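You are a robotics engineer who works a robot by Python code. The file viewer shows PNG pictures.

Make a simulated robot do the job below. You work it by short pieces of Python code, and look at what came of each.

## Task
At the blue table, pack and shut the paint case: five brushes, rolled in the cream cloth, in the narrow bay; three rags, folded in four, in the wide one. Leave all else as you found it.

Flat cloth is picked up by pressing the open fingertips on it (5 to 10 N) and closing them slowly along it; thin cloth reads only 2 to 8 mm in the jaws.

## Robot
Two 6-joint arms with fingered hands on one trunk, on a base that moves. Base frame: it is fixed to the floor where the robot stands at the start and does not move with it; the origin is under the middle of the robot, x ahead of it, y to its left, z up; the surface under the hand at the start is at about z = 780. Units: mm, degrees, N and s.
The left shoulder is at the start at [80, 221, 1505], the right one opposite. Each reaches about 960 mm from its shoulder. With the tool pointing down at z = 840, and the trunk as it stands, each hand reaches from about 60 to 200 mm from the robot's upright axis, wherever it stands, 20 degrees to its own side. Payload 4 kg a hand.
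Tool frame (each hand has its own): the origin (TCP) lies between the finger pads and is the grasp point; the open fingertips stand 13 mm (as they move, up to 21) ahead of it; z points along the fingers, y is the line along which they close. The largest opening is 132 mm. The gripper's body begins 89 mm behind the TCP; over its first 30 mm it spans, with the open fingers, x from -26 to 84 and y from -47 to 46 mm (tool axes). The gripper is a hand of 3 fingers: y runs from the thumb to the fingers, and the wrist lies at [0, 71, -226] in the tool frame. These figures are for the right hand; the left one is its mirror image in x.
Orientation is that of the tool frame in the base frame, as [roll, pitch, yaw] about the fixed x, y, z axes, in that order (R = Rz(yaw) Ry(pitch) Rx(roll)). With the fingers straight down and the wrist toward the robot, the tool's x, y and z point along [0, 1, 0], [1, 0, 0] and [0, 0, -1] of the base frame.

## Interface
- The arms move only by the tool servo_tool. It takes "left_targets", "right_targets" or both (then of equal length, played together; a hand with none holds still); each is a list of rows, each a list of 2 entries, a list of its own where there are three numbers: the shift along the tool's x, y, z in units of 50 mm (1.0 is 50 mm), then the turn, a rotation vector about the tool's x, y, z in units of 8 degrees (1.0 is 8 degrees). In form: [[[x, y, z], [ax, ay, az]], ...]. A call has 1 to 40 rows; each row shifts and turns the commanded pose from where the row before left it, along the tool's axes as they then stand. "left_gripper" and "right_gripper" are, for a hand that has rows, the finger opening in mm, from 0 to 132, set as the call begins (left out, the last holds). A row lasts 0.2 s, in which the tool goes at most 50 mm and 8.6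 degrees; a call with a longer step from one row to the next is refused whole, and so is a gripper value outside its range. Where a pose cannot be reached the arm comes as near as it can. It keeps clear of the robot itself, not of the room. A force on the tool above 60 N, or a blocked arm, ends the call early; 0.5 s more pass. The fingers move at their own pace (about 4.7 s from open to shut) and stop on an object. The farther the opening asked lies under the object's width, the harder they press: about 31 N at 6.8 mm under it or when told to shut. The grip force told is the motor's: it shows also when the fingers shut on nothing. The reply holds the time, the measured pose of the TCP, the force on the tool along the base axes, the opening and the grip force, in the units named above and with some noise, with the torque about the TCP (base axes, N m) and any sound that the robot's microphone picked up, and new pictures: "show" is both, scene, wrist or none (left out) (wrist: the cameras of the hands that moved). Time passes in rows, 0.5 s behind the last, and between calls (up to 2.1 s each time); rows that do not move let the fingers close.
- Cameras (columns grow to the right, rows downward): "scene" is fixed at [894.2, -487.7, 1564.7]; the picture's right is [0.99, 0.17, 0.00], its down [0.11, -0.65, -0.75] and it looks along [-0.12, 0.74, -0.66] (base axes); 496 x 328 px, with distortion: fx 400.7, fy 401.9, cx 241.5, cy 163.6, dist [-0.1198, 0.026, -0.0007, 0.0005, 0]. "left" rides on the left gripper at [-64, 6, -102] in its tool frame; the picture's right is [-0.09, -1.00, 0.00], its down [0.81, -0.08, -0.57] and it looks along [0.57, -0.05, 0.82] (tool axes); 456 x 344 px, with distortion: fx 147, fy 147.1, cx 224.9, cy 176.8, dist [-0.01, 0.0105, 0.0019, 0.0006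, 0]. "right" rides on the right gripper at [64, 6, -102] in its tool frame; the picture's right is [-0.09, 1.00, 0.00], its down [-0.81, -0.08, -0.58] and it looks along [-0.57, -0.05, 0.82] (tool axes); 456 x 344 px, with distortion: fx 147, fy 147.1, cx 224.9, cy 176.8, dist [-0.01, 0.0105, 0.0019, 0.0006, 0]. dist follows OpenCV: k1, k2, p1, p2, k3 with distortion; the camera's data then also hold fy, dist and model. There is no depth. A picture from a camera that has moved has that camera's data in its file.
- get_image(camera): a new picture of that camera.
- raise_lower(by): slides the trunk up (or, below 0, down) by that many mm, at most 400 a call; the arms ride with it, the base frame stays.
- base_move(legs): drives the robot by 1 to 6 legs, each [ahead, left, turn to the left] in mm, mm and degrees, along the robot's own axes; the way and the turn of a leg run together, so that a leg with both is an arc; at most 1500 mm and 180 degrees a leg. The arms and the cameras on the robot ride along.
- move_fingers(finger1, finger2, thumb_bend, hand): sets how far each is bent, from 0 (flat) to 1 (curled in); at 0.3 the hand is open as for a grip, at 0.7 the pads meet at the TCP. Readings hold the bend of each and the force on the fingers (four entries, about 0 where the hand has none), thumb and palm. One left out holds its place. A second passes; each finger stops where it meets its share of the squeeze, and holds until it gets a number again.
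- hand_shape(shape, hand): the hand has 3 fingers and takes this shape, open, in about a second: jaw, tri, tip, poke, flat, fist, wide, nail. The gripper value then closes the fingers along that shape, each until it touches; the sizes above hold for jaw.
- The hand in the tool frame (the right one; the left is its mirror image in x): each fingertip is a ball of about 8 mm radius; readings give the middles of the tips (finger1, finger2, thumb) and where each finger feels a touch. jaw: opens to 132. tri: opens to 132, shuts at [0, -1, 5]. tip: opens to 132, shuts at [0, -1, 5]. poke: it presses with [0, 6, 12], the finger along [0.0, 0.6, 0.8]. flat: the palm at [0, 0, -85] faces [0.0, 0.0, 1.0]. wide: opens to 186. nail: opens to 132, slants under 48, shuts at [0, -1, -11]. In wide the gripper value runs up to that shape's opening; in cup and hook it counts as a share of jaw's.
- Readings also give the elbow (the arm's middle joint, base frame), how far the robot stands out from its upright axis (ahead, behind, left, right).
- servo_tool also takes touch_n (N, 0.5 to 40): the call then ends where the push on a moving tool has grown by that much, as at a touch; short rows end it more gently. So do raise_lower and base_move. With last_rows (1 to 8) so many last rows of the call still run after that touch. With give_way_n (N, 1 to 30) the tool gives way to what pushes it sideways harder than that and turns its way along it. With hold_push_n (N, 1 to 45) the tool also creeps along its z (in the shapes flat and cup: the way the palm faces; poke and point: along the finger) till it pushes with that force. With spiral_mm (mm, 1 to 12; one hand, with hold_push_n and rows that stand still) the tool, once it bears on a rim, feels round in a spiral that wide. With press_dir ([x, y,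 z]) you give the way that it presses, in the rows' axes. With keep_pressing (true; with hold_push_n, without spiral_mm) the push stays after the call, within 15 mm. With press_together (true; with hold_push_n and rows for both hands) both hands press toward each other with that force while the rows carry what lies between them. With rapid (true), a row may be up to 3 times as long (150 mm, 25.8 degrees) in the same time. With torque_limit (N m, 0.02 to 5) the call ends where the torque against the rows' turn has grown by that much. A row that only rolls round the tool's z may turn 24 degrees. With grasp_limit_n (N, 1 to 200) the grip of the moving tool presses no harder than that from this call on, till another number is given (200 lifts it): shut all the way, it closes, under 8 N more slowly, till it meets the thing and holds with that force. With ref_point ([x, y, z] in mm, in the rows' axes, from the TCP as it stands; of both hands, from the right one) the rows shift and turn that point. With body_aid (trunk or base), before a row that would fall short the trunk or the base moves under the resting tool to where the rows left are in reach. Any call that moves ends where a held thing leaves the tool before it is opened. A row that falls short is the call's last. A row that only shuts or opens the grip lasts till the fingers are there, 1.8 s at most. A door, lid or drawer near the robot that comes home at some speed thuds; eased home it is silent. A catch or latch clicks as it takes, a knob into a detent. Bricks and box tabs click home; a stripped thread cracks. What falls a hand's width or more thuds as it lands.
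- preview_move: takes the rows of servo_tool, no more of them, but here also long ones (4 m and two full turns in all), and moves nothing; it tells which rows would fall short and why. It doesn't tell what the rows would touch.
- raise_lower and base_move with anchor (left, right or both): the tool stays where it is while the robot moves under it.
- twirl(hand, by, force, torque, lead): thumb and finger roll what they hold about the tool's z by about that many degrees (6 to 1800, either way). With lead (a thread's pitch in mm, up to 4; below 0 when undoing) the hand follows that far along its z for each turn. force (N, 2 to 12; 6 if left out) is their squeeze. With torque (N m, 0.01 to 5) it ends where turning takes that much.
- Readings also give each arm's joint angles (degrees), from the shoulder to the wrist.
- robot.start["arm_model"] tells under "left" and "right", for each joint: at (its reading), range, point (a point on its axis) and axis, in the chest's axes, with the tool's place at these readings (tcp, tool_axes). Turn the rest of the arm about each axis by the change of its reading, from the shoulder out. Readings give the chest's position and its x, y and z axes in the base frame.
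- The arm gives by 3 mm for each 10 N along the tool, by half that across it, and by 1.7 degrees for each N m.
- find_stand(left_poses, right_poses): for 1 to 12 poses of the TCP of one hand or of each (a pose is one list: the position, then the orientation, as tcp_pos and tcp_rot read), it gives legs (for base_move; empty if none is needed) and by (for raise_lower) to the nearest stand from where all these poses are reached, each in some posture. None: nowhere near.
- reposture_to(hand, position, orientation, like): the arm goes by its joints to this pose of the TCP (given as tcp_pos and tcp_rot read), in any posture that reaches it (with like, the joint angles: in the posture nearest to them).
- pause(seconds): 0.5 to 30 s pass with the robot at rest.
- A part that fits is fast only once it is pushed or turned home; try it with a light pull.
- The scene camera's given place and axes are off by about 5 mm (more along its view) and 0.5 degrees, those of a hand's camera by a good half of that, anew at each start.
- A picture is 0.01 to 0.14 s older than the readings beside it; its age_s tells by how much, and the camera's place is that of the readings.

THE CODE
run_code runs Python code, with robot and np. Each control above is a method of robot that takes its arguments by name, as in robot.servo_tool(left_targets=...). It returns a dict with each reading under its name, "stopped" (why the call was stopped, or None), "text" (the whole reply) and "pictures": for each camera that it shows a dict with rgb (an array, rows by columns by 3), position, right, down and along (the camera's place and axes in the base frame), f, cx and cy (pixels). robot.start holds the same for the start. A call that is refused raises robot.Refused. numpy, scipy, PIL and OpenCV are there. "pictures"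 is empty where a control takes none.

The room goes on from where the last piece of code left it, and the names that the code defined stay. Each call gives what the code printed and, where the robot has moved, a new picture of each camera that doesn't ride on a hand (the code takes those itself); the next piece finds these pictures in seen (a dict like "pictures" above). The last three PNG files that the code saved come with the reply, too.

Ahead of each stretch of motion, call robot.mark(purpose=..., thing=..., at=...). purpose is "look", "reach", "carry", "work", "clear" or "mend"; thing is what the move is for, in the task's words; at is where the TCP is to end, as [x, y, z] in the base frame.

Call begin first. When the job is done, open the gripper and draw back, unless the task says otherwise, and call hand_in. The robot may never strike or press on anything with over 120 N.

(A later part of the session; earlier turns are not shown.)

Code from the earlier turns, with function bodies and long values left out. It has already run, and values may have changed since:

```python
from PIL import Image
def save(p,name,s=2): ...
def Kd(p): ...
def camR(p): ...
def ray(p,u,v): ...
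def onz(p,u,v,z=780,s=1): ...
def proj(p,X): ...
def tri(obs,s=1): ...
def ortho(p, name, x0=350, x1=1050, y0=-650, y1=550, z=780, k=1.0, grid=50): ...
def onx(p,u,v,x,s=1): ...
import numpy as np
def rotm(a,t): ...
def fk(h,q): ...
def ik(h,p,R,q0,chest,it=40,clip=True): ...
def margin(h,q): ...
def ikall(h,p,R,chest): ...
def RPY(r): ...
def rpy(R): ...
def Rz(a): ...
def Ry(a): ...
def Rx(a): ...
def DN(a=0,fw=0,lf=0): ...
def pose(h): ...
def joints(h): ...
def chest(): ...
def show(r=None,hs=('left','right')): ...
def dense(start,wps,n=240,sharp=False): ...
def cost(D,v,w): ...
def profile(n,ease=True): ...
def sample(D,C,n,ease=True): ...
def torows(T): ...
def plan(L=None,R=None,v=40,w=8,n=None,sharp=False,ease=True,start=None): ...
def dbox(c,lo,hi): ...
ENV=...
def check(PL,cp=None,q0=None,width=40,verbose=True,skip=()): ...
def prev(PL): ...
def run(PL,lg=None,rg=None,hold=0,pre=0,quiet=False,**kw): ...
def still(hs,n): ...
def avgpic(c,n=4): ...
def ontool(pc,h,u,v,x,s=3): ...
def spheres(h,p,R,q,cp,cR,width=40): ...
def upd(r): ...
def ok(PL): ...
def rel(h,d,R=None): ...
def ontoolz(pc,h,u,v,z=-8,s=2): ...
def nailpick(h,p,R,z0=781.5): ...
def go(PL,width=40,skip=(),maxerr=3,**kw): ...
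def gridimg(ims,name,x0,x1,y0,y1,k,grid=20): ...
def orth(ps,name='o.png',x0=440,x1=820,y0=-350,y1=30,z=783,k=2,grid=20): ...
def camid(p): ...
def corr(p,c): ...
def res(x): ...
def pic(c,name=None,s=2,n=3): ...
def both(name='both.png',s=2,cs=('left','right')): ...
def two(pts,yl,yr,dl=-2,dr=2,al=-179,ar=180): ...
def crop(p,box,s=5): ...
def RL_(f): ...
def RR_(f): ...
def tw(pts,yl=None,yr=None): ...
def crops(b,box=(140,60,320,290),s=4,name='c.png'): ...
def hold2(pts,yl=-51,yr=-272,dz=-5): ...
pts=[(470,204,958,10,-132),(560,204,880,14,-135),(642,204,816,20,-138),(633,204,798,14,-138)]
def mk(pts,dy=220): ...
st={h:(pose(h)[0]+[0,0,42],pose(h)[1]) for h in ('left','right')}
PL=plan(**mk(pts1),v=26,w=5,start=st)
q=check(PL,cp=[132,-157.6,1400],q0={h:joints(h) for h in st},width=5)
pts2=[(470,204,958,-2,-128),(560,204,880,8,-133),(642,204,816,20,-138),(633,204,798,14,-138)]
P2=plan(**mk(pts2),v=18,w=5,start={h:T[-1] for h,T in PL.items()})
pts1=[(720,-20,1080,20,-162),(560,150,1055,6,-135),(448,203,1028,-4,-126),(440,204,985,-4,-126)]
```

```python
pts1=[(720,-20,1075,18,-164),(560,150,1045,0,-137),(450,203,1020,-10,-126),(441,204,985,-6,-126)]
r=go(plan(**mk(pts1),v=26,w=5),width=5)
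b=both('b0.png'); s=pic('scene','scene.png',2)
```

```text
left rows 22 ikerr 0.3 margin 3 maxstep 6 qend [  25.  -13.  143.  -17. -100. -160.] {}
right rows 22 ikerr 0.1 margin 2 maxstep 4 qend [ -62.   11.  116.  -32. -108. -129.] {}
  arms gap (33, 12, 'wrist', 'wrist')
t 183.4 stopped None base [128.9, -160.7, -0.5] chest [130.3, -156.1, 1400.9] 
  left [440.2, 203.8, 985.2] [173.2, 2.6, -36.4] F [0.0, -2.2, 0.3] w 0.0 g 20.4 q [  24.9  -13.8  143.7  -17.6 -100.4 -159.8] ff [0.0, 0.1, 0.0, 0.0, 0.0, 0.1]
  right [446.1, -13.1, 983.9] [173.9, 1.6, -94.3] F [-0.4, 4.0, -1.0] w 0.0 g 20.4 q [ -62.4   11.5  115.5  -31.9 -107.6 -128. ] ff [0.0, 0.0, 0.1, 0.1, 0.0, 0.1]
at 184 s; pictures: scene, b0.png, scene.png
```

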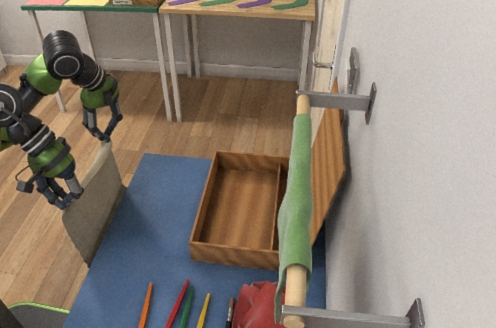

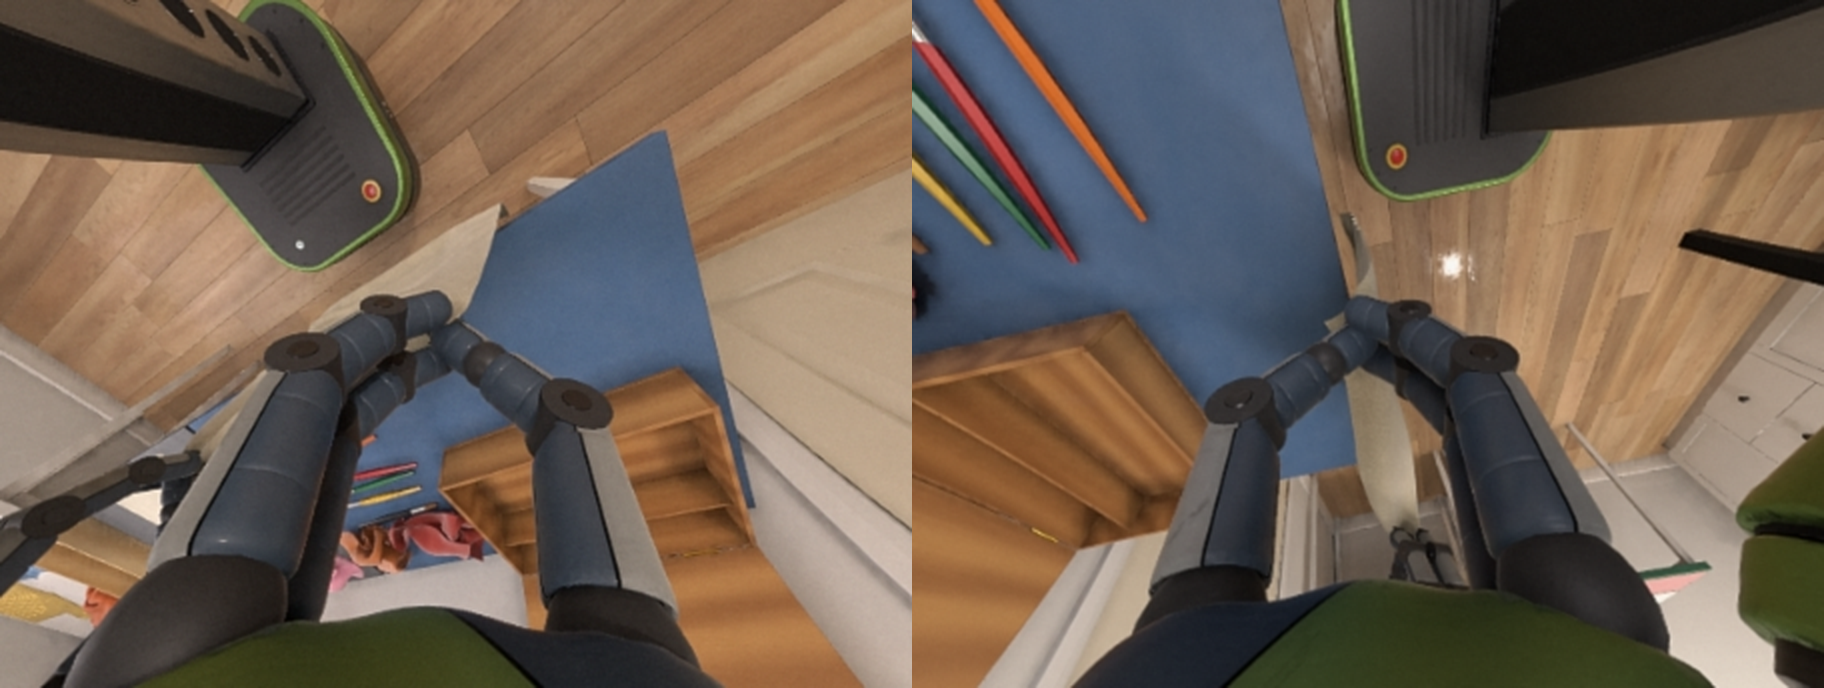

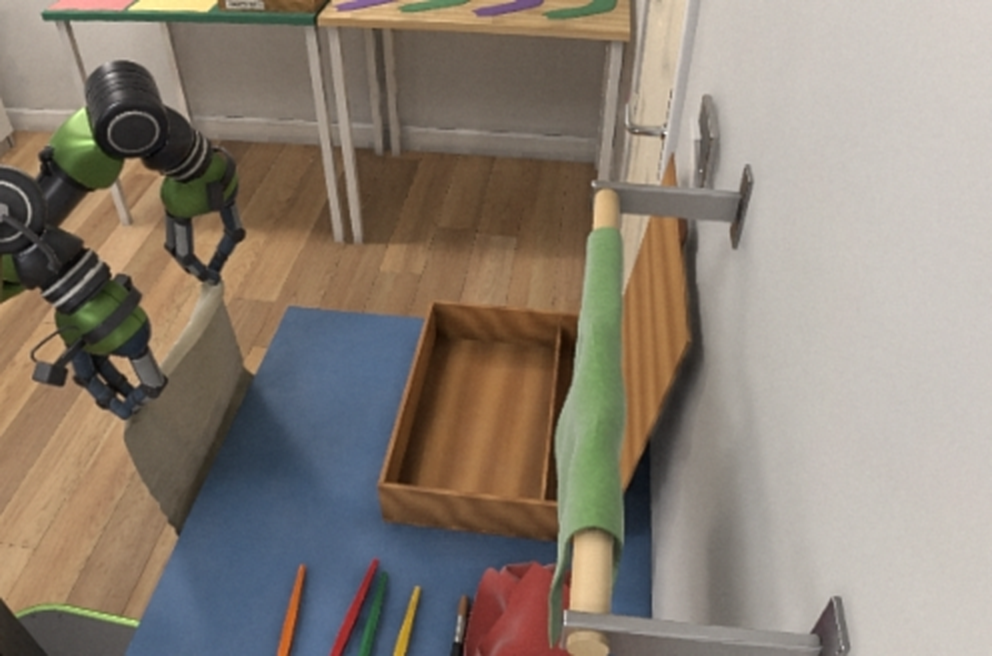

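```python
s=pic('scene',n=10); im=crop(s,(45,130,145,280),8).astype(float); Image.fromarray(np.clip(im*1.5,0,255).astype(np.uint8)).save('c0.png')
b=[pic('left',n=8),pic('right',n=8)]
Image.fromarray(np.hstack([crop(b[0],(190,80,270,170),9),crop(b[1],(180,90,260,180),9)])).save('c.png')
print(tri([(b[0],499,204),(s,247,368)],2),tri([(b[1],1348-912,214),(s,178,533)],2))
```

```text
(array([428. , 246.3, 773.3]), [1.7, 1.7]) (array([436. , -14.7, 746.9]), [0.4, 0.4])
at 185 s; pictures: c0.png, c.png
```

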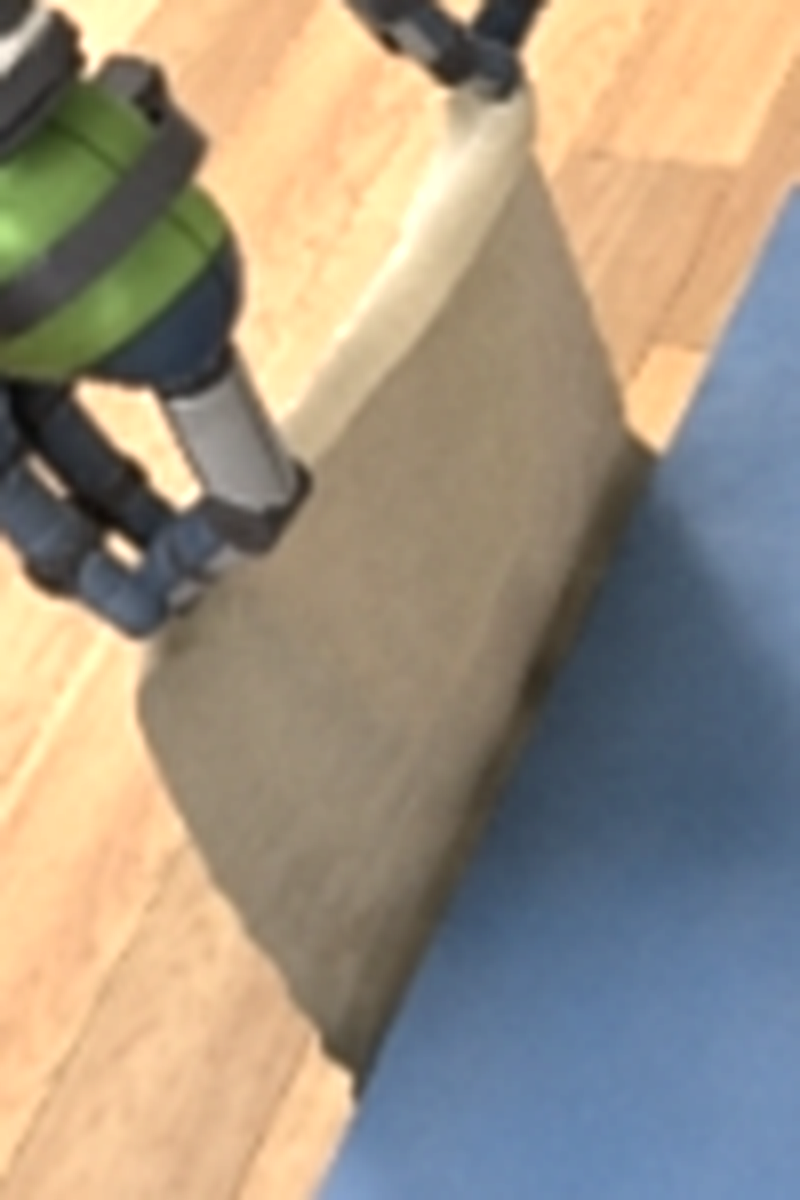

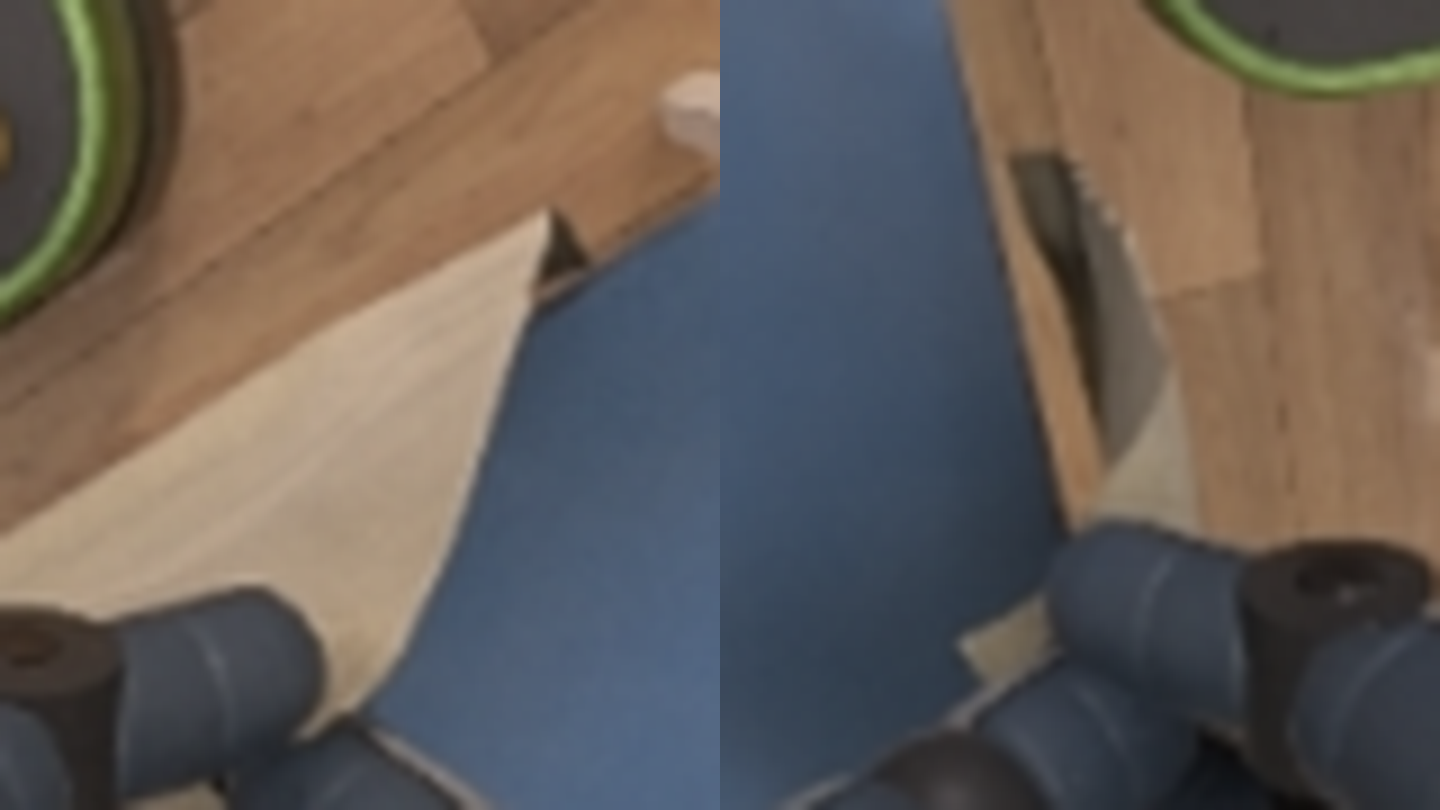

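```python
robot.mark(purpose='carry',thing='cream cloth',at=[636,-16,797])
pts2=[(446,204,966,-4,-126),(480,204,945,0,-128),(565,204,874,10,-133),(648,204,816,24,-138)]
r=go(plan(**mk(pts2,219),v=16,w=5),width=5)
b=both('b0.png'); s=pic('scene',n=6); Image.fromarray(crop(s,(60,130,230,300),6)).save('c0.png')
```

```text
left rows 19 ikerr 0.3 margin 5 maxstep 4 qend [  19.   -9.  102.  -12.  -36. -143.] {}
right rows 19 ikerr 0.3 margin 9 maxstep 3 qend [ -51.   13.   74.  -60.  -56. -102.] {}
  arms gap (30, 3, 'forearm', 'wrist')
t 189.2 stopped None base [128.9, -160.7, -0.5] chest [130.8, -156.2, 1400.9] 
  left [647.8, 203.6, 816.2] [-164.4, -18.8, -49.6] F [0.3, -2.4, 0.9] w 0.0 g 20.0 q [  19.5  -10.   103.   -12.2  -36.2 -143.1] ff [0.0, 0.0, 0.1, 0.0, 0.1, 0.0]
  right [652.5, -15.8, 816.3] [-156.2, 3.6, -93.6] F [0.4, 2.3, -0.3] w 0.0 g 19.8 q [ -51.7   12.8   75.4  -59.8  -56.7 -102. ] ff [0.0, 0.0, 0.0, 0.0, 0.0, 0.0]
at 189 s; pictures: scene, b0.png, c0.png
```

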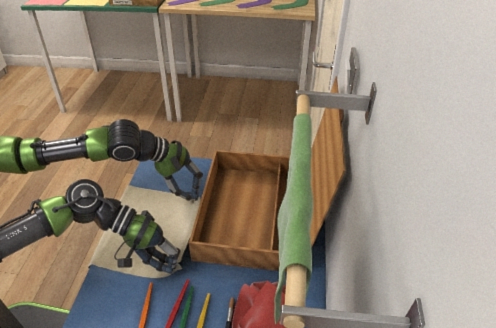

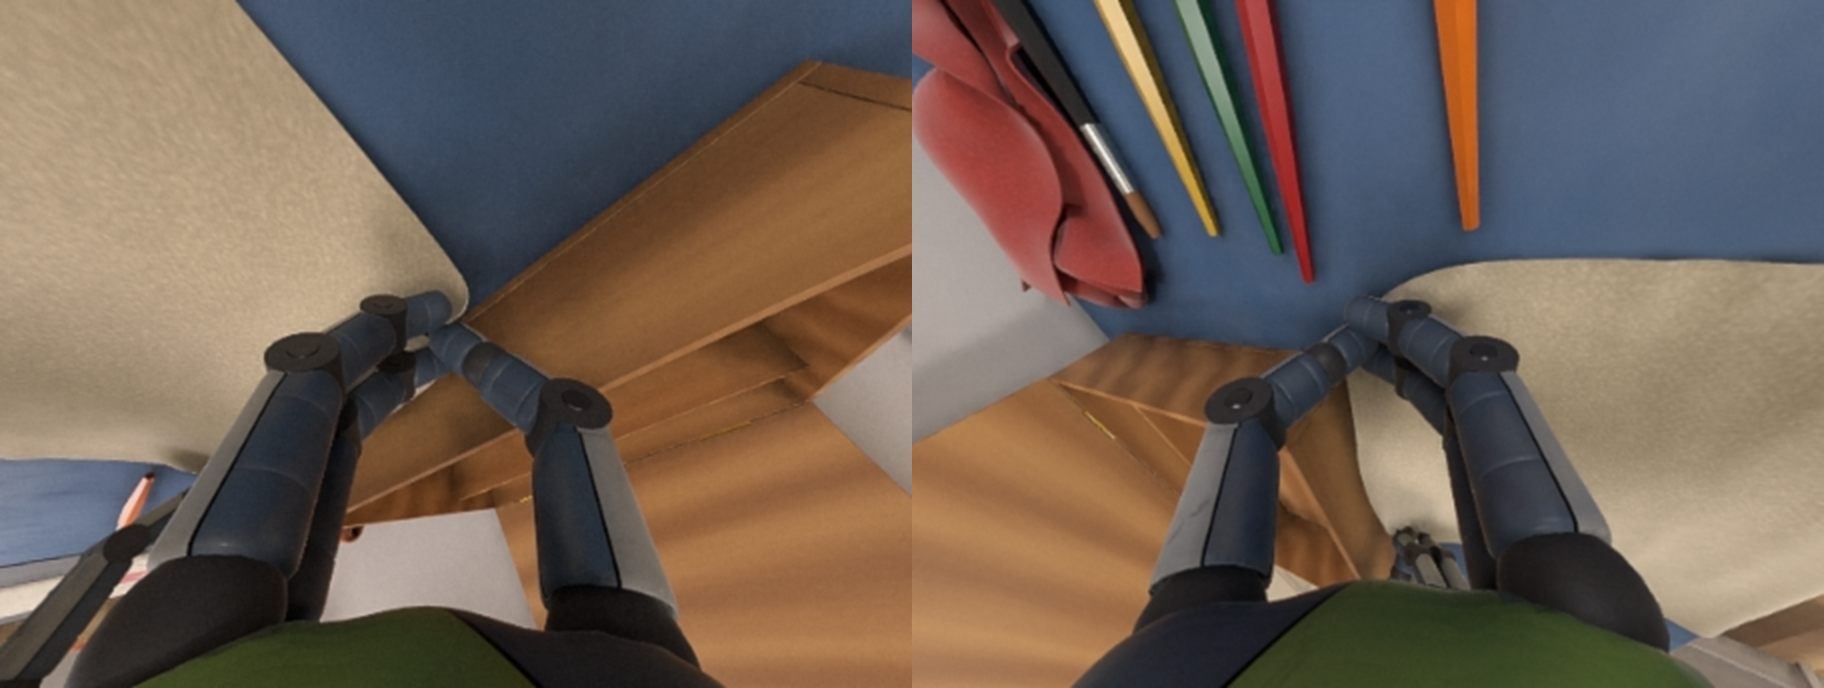

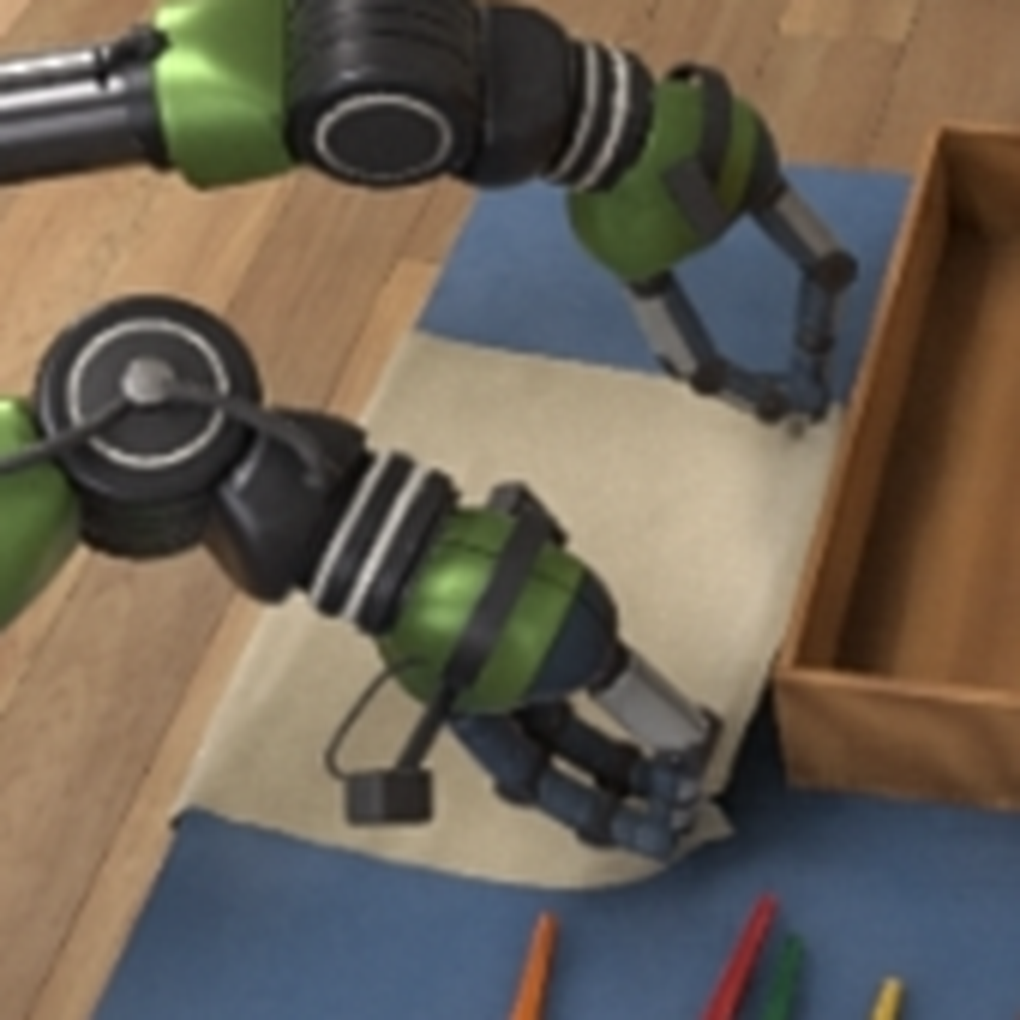

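```python
r=go(plan(**mk([(638,204,797,16,-138)],219),v=7,w=4),width=5)
robot.mark(purpose='clear',thing='cream cloth',at=[630,-16,840])
r=run(plan(L=[rel('left',[0,0,4])],R=[rel('right',[0,0,4])],n=3),lg=24,rg=24,quiet=True)
PL=plan(L=[([630,208,830],DN(-135,14,-4)),([600,285,880],DN(-100,5,-10))],R=[([634,-20,830],DN(177,14)),([626,-135,835],DN(186))],v=22)
r=go(PL,width=30)
r=upd(robot.hand_shape(shape='nail',hand='right'))
b=both('b0.png'); s=pic('scene',n=6); Image.fromarray(crop(s,(60,130,260,328),5)).save('c0.png')
orth([s,b[1]],z=783,x0=420,x1=880,y0=-280,y1=260,k=1.5)
```

```text
left rows 5 ikerr 0.2 margin 27 maxstep 2 qend [  19.   -7.   99.  -13.  -43. -145.] {}
right rows 5 ikerr 0.2 margin 56 maxstep 2 qend [ -50.   15.   72.  -50.  -57. -108.] {}
t 190.9 stopped None base [129.0, -160.7, -0.5] chest [130.7, -156.3, 1401.0] 
  left [638.9, 204.6, 798.5] [-170.3, -13.8, -48.7] F [1.0, -1.5, 2.7] w 0.0 g 20.0 q [  19.    -7.5  100.4  -12.6  -42.9 -145.9] ff [4.0, 0.0, 0.0, 0.0, 0.0, 0.0]
  right [642.3, -15.0, 797.7] [-163.8, 3.2, -94.1] F [1.4, 2.9, 0.7] w 0.0 g 20.6 q [ -50.2   14.4   73.2  -50.9  -57.7 -107.4] ff [0.0, 0.0, 0.1, 0.0, 0.1, 0.1]
left rows 9 ikerr 0.1 margin 27 maxstep 7 qend [  28.    6.  104.  -21.  -86. -128.] {}
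right rows 9 ikerr 0.2 margin 22 maxstep 9 qend [ -34.    6.   95.  -19.  -66. -150.] {}
t 194.9 stopped None base [128.9, -160.7, -0.5] chest [131.3, -156.2, 1400.9] 
  left [599.7, 285.2, 879.2] [170.8, -6.5, -9.0] F [0.3, 0.2, 0.3] w 24.6 g 0.0 q [  28.4    5.1  105.   -20.5  -85.9 -128.4] ff [0.0, 0.0, 0.1, 0.1, 0.0, 0.1]
  right [626.5, -135.6, 836.8] [179.9, -0.2, -83.8] F [0.4, 0.8, -0.2] w 24.4 g 0.1 q [ -34.3    5.8   95.8  -19.3  -66.3 -150. ] ff [0.0, 0.0, 0.0, 0.1, 0.0, 0.0]
at 196 s; pictures: scene, b0.png, c0.png, o.png
```

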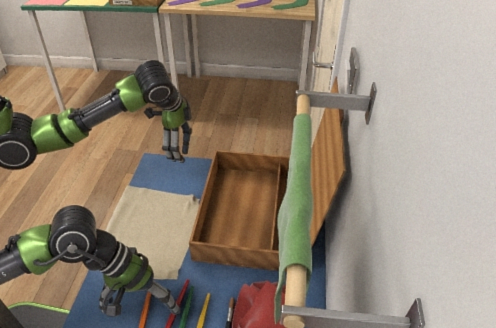

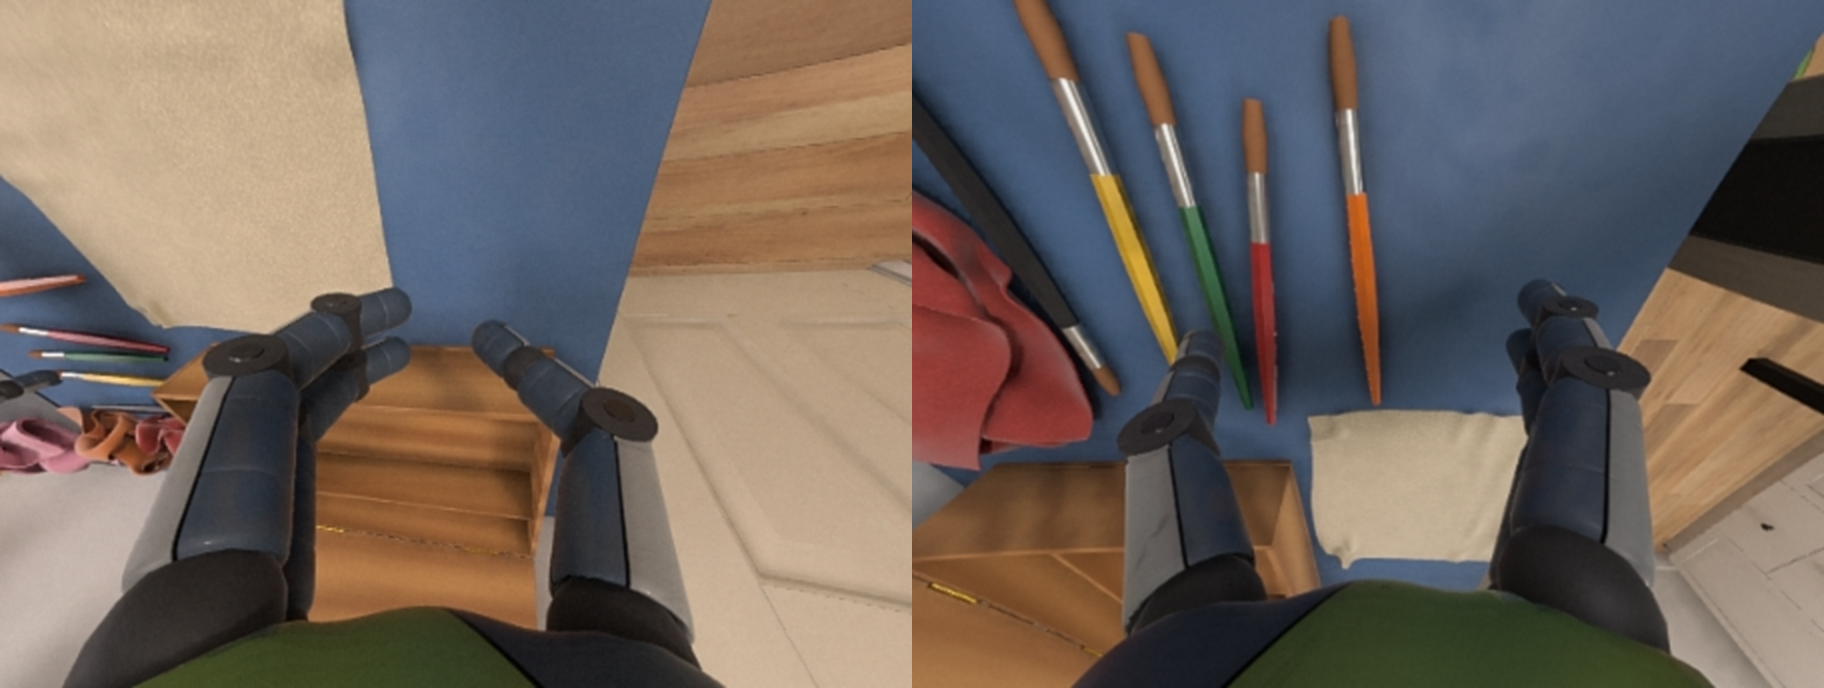

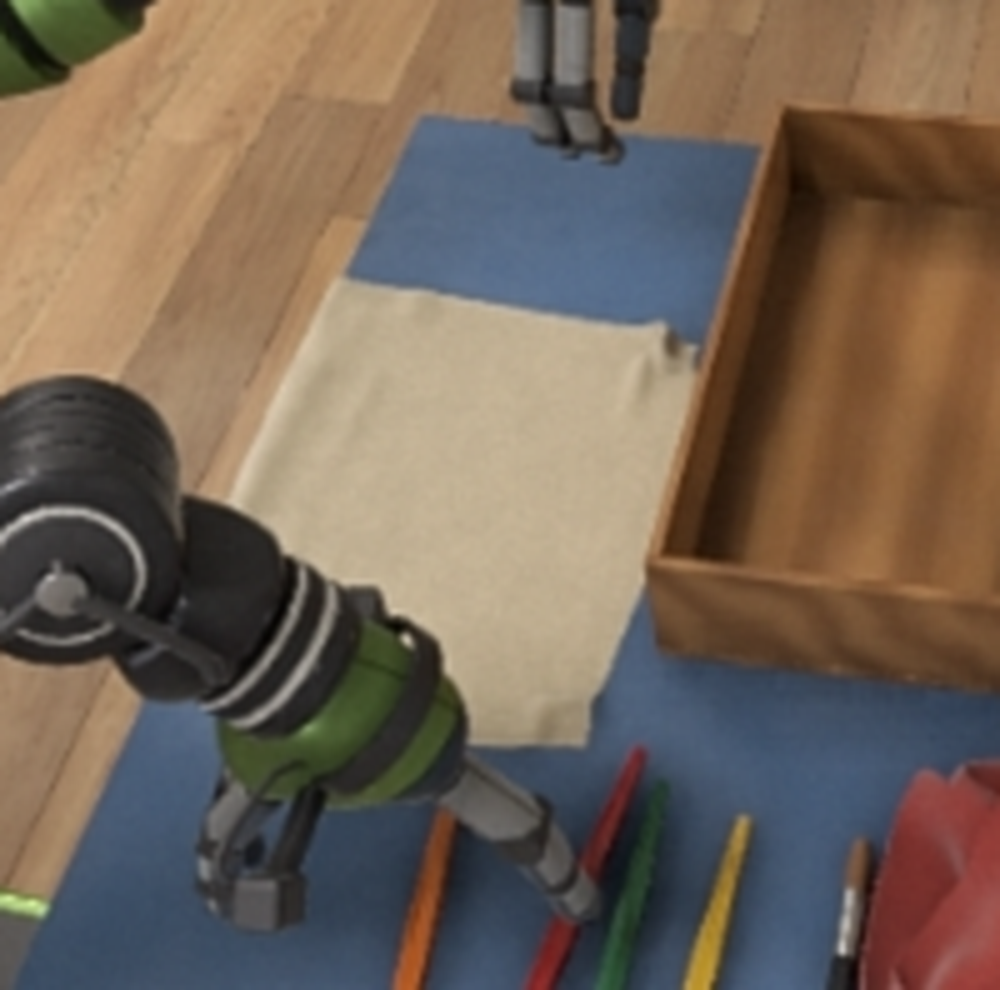

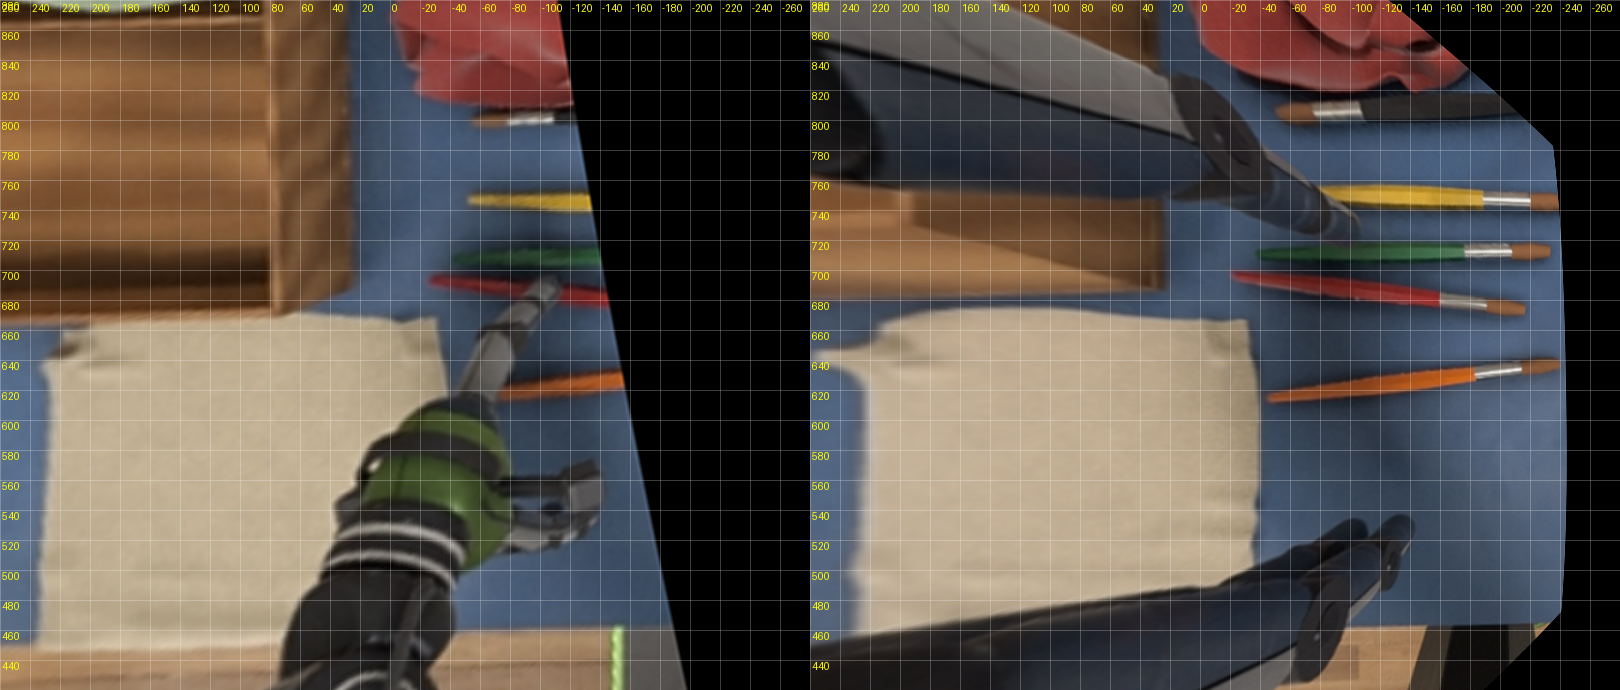

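```python
import inspect
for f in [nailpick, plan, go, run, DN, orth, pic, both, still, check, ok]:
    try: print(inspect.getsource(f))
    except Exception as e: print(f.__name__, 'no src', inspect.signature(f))
ps=pic('scene','s.png',3)
b=both('b.png')
print(pose('left'),pose('right'))
```

```text
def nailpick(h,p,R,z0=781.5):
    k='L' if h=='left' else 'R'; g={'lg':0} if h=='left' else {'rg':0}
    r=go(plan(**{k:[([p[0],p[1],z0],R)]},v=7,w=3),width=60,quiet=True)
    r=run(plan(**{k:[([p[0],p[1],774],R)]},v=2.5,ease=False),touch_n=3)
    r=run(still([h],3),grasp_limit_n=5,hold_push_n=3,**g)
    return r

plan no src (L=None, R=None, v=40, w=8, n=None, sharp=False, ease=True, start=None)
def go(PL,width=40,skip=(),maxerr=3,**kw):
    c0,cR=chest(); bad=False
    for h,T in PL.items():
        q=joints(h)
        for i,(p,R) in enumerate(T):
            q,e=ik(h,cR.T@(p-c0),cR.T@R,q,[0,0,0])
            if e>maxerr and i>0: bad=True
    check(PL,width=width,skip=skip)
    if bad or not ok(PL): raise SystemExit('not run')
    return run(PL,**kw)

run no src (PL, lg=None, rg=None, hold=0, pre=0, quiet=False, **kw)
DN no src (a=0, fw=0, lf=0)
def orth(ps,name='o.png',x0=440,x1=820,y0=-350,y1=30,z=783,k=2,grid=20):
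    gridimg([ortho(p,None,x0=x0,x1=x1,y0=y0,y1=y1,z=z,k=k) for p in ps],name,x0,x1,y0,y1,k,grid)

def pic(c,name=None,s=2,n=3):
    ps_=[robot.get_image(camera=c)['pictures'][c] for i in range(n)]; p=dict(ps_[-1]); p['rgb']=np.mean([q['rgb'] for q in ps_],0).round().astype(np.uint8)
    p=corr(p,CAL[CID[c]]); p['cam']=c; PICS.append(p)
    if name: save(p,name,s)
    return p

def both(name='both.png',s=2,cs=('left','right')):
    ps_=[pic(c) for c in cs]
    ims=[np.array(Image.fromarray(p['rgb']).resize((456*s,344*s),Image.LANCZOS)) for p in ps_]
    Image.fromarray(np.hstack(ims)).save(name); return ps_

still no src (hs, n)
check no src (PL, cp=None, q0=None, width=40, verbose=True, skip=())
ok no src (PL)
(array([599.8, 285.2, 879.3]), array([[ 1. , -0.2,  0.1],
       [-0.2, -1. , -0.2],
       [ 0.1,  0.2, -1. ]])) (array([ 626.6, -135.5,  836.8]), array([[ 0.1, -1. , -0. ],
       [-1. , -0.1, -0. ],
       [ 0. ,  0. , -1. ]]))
at 196 s; pictures: s.png, b.png
```

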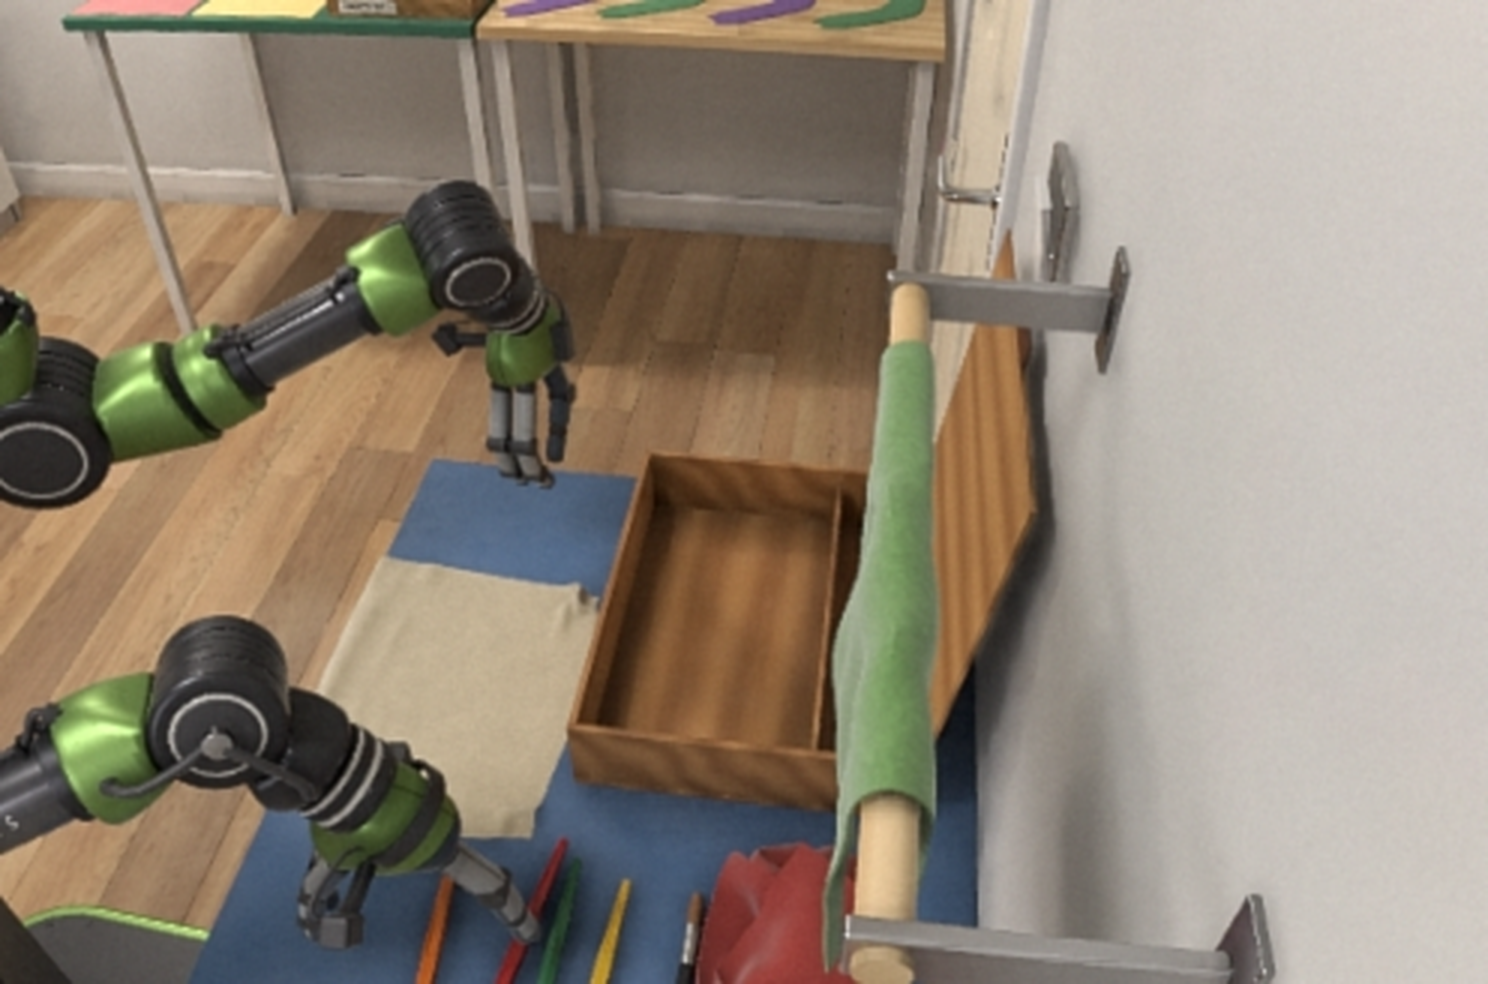

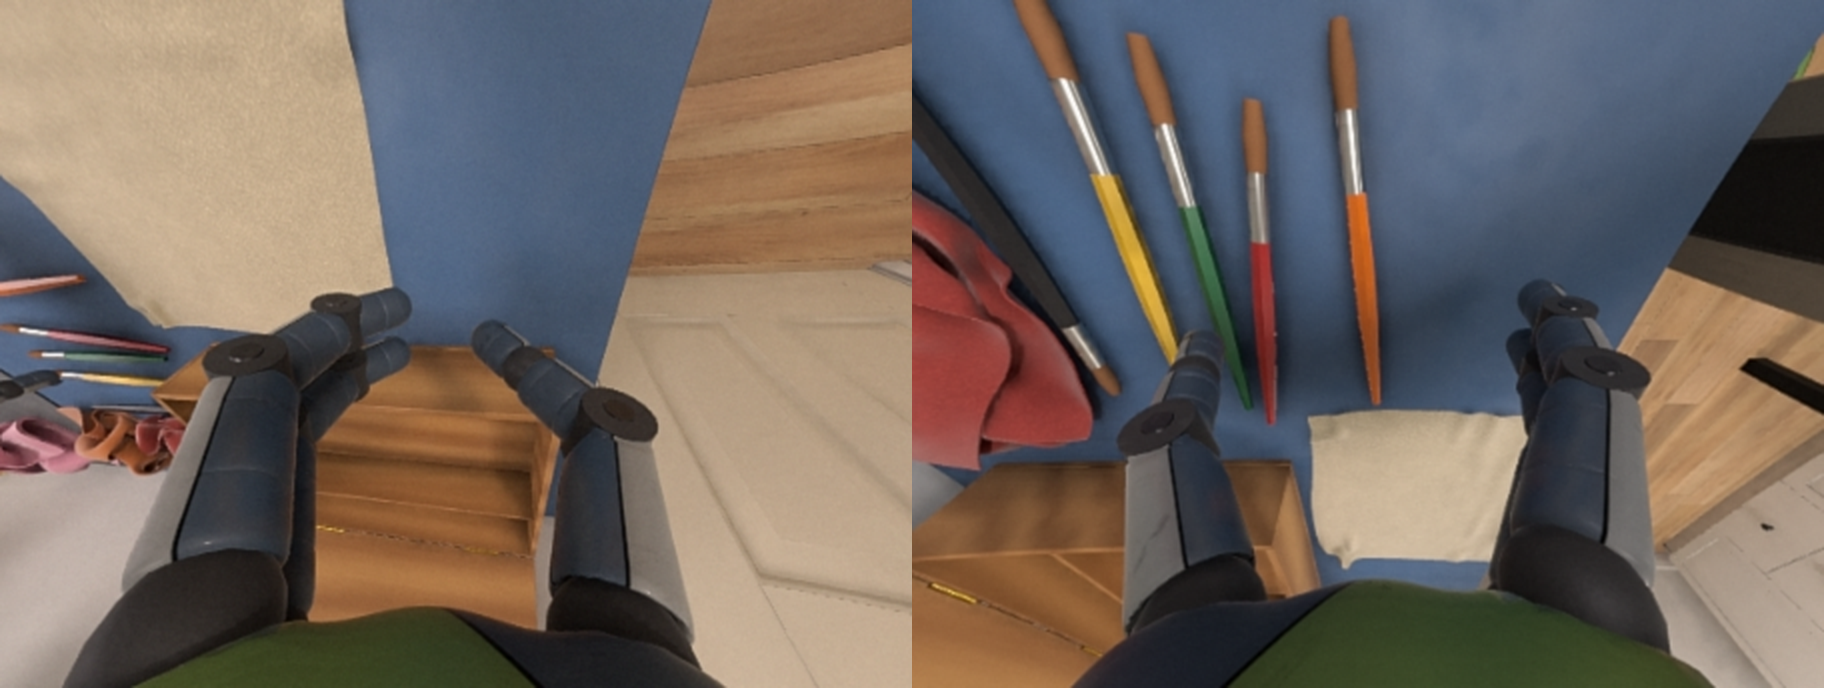

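```python
pr=b[1]
pts={'orange':[(1339,17),(1357,195),(1376,403)],'red':[(1252,99),(1261,243),(1271,423)],'green':[(1136,34),(1188,208),(1248,408)],'yellow':[(1105,175),(1172,355)],'black':[(1115,393),(1072,327),(960,165)]}
for k,v in pts.items():
    print(k,[np.round(onz(pr,u-912,w,785,2)[:2]) for u,w in v])
orth([pr,ps],x0=440,x1=860,y0=-280,y1=260,z=784,k=2)
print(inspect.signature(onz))
```

```text
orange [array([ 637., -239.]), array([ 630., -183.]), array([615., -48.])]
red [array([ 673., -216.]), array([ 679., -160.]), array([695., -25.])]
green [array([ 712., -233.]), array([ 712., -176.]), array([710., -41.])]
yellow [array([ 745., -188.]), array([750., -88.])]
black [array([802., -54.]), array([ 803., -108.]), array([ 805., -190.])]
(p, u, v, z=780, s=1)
at 196 s; pictures: none, as the robot has not moved
```

View o.png

```text
The path o.png is not an absolute path, it should start with `/`. Maybe you meant /o.png?
```

```python
import os
print(os.getcwd(), [ (f,os.path.getmtime(f)) for f in os.listdir('.') if f.endswith('.png')][:10])
orth([pr,ps],name='o2.png',x0=440,x1=860,y0=-280,y1=260,z=784,k=2)
print(Image.open('o2.png').size, pose('right')[0])
```

```text
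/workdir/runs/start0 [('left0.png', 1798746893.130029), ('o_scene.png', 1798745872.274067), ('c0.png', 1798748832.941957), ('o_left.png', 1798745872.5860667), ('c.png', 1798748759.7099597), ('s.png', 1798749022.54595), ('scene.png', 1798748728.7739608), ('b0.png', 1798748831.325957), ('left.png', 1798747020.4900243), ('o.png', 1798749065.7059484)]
(2160, 840) [ 626.6 -135.5  836.8]
at 196 s; pictures: none, as the robot has not moved
```

View /workdir/runs/start0/o2.png

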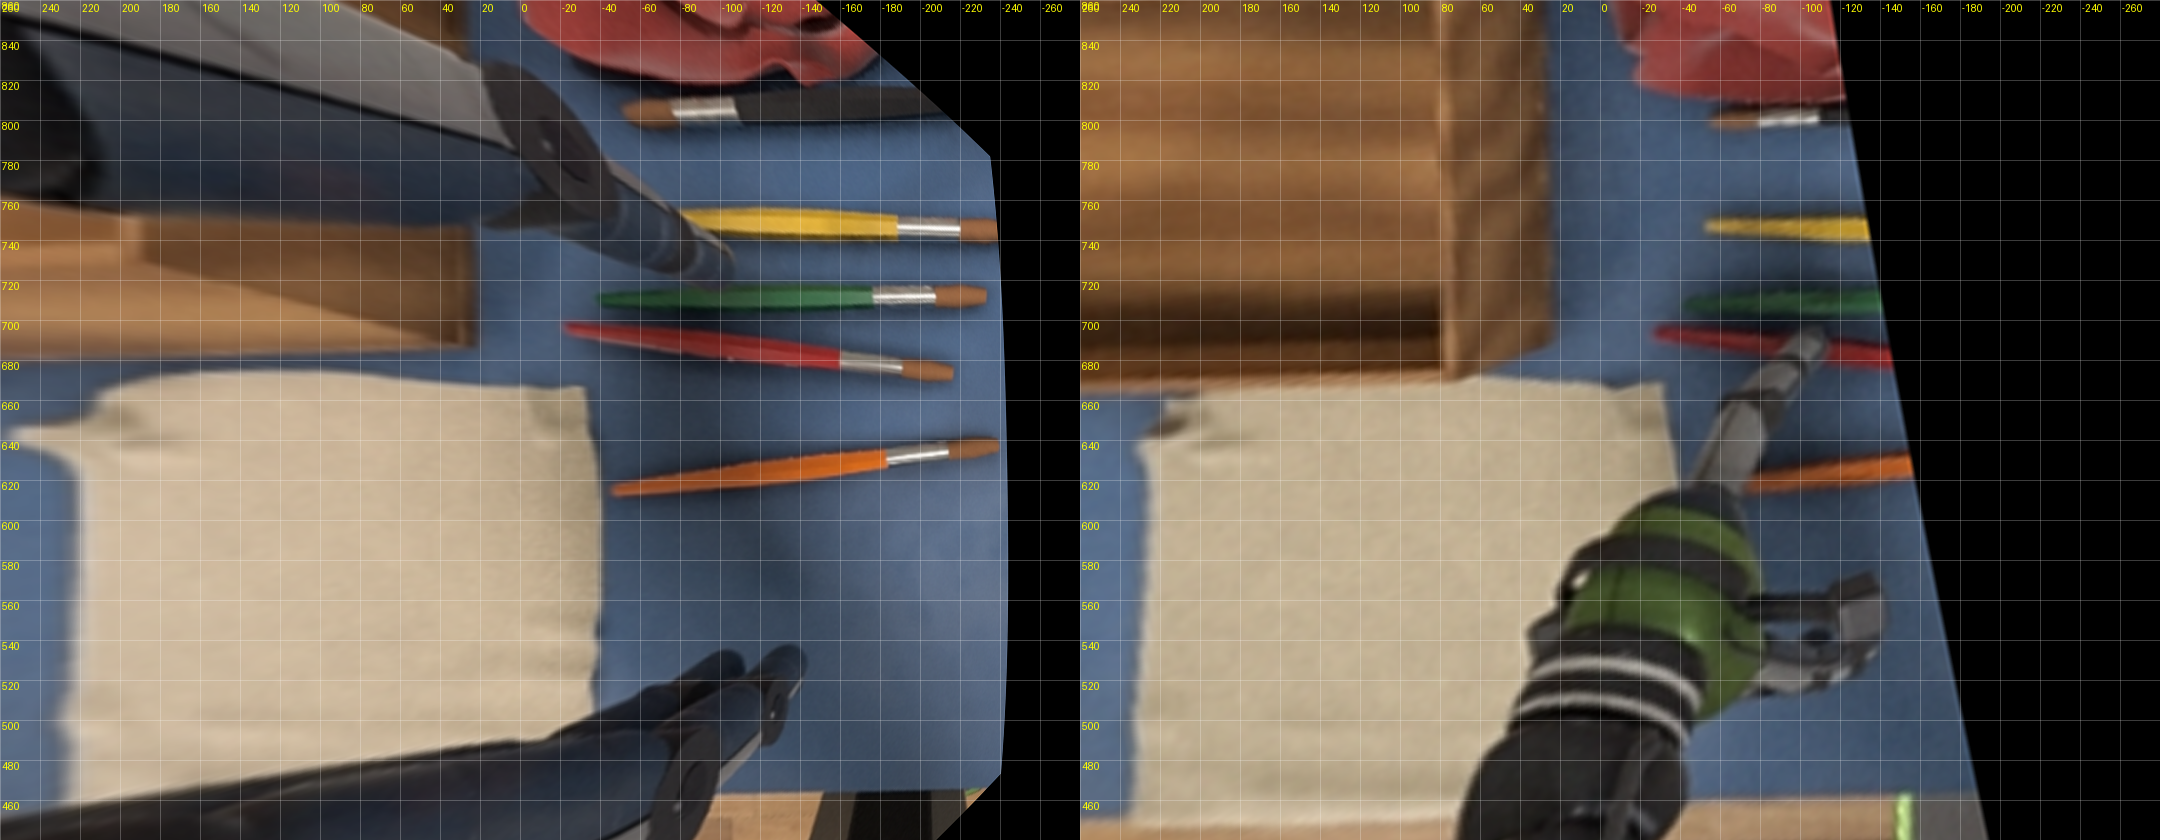

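```python
def carrybrush(xp,yp,R,zp,via=None,op=18):
    p0,R0=pose('right')
    W=[(p0+[0,0,22],R0)]
    if via is not None: W.append((via,R))
    W+=[([xp,yp-25,zp+24],R),([xp,yp,zp+8],R),([xp,yp,zp],R)]
    PL=plan(R=W,v=26,w=5)
    r=go(PL,width=10)
    return r
robot.mark(purpose='reach',thing='orange brush',at=[625.5,-140,779])
R=DN(186.6)
r=run(plan(R=[([625.5,-140,803],R)],n=16),rg=21,quiet=True)
print(r['text'][:600])
r=nailpick('right',[625.5,-140],R)
print([k for k in r.keys()])
```

```text
time_s: 201.4
left_tcp_pos: [599.8, 285.2, 879.3]
left_tcp_rot: [170.8, -6.5, -9.1]
left_wrist_force: [0.2, 0.0, 0.3]
left_moment: [0.0, 0.04, -0.01]
left_width: 24.6
left_gripper_force: 0.0
left_shape: jaw
left_bend: [0.63, 0.63, 0.63]
left_finger forces: [0.1, 0.0, 0.1, 0.0, 0.0, 0.1]
left_fingertips: [[-11.6, 20.2, 5.7], [12.1, 19.7, 5.5], [0.3, -21.9, 3.6]]
left_joint angles: [28.3, 5.1, 0.0, 105.0, -20.5, -85.9, -128.4]
left_elbow: [272.0, 97.0, 1031.0]
right_tcp_pos: [625.5, -139.9, 802.7]
right_tcp_rot: [179.9, -0.2, -83.3]
right_wrist_force: [0.5, 0.9, 0.1]
right_moment: [-0.13, 0.07, 
right rows 5 ikerr 0.0 margin 23 maxstep 1 qend [ -33.    6.   86.  -20.  -57. -148.] {}
t 204.2 stopped stopped in row 3 (right hand): the force on the tool changed by as much as was asked; the commanded pose now lies on the row's line, as far along as the tool got base [128.9, -160.7, -0.5] chest [131.2, -156.3, 1400.8] 
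  right [625.8, -140.2, 778.6] [-180.0, 0.2, -83.6] F [-1.0, 0.8, 0.4] w 21.5 g 0.0 q [ -33.6    5.2   86.9  -20.4  -56.9 -147. ] ff [0.0, 0.0, 0.1, 0.0, 0.7, 0.0]
t 206.4 stopped None base [128.9, -160.7, -0.5] chest [130.8, -156.3, 1400.9] 
  right [626.0, -139.9, 778.1] [-180.0, 0.2, -83.6] F [-0.8, 1.0, 3.1] w 7.5 g 4.9 q [ -33.6    5.2   86.7  -20.4  -56.7 -147. ] ff [2.3, 2.9, 0.0, 0.0, 7.2, 0.0]
['stopped', 'text', 'time_s', 'left_tcp_pos', 'left_tcp_rot', 'left_wrist_force', 'left_mean force', 'left_moment', 'left_width', 'left_gripper_force', 'left_shape', 'left_bend', 'left_finger forces', 'left_fingertips', 'left_joint angles', 'left_elbow', 'right_tcp_pos', 'right_tcp_rot', 'right_wrist_force', 'right_mean force', 'right_moment', 'right_width', 'right_gripper_force', 'right_shape', 'right_bend', 'right_finger forces', 'right_fingertips', 'right_touch', 'right_joint angles', 'right_elbow', "right joints allow a turn about the tool's z of", 'trunk travel left (down, up)', 'robot x, y, heading', 'stands out', 'chest position', 'chest axes', 'pictures']
at 206 s; pictures: scene
```

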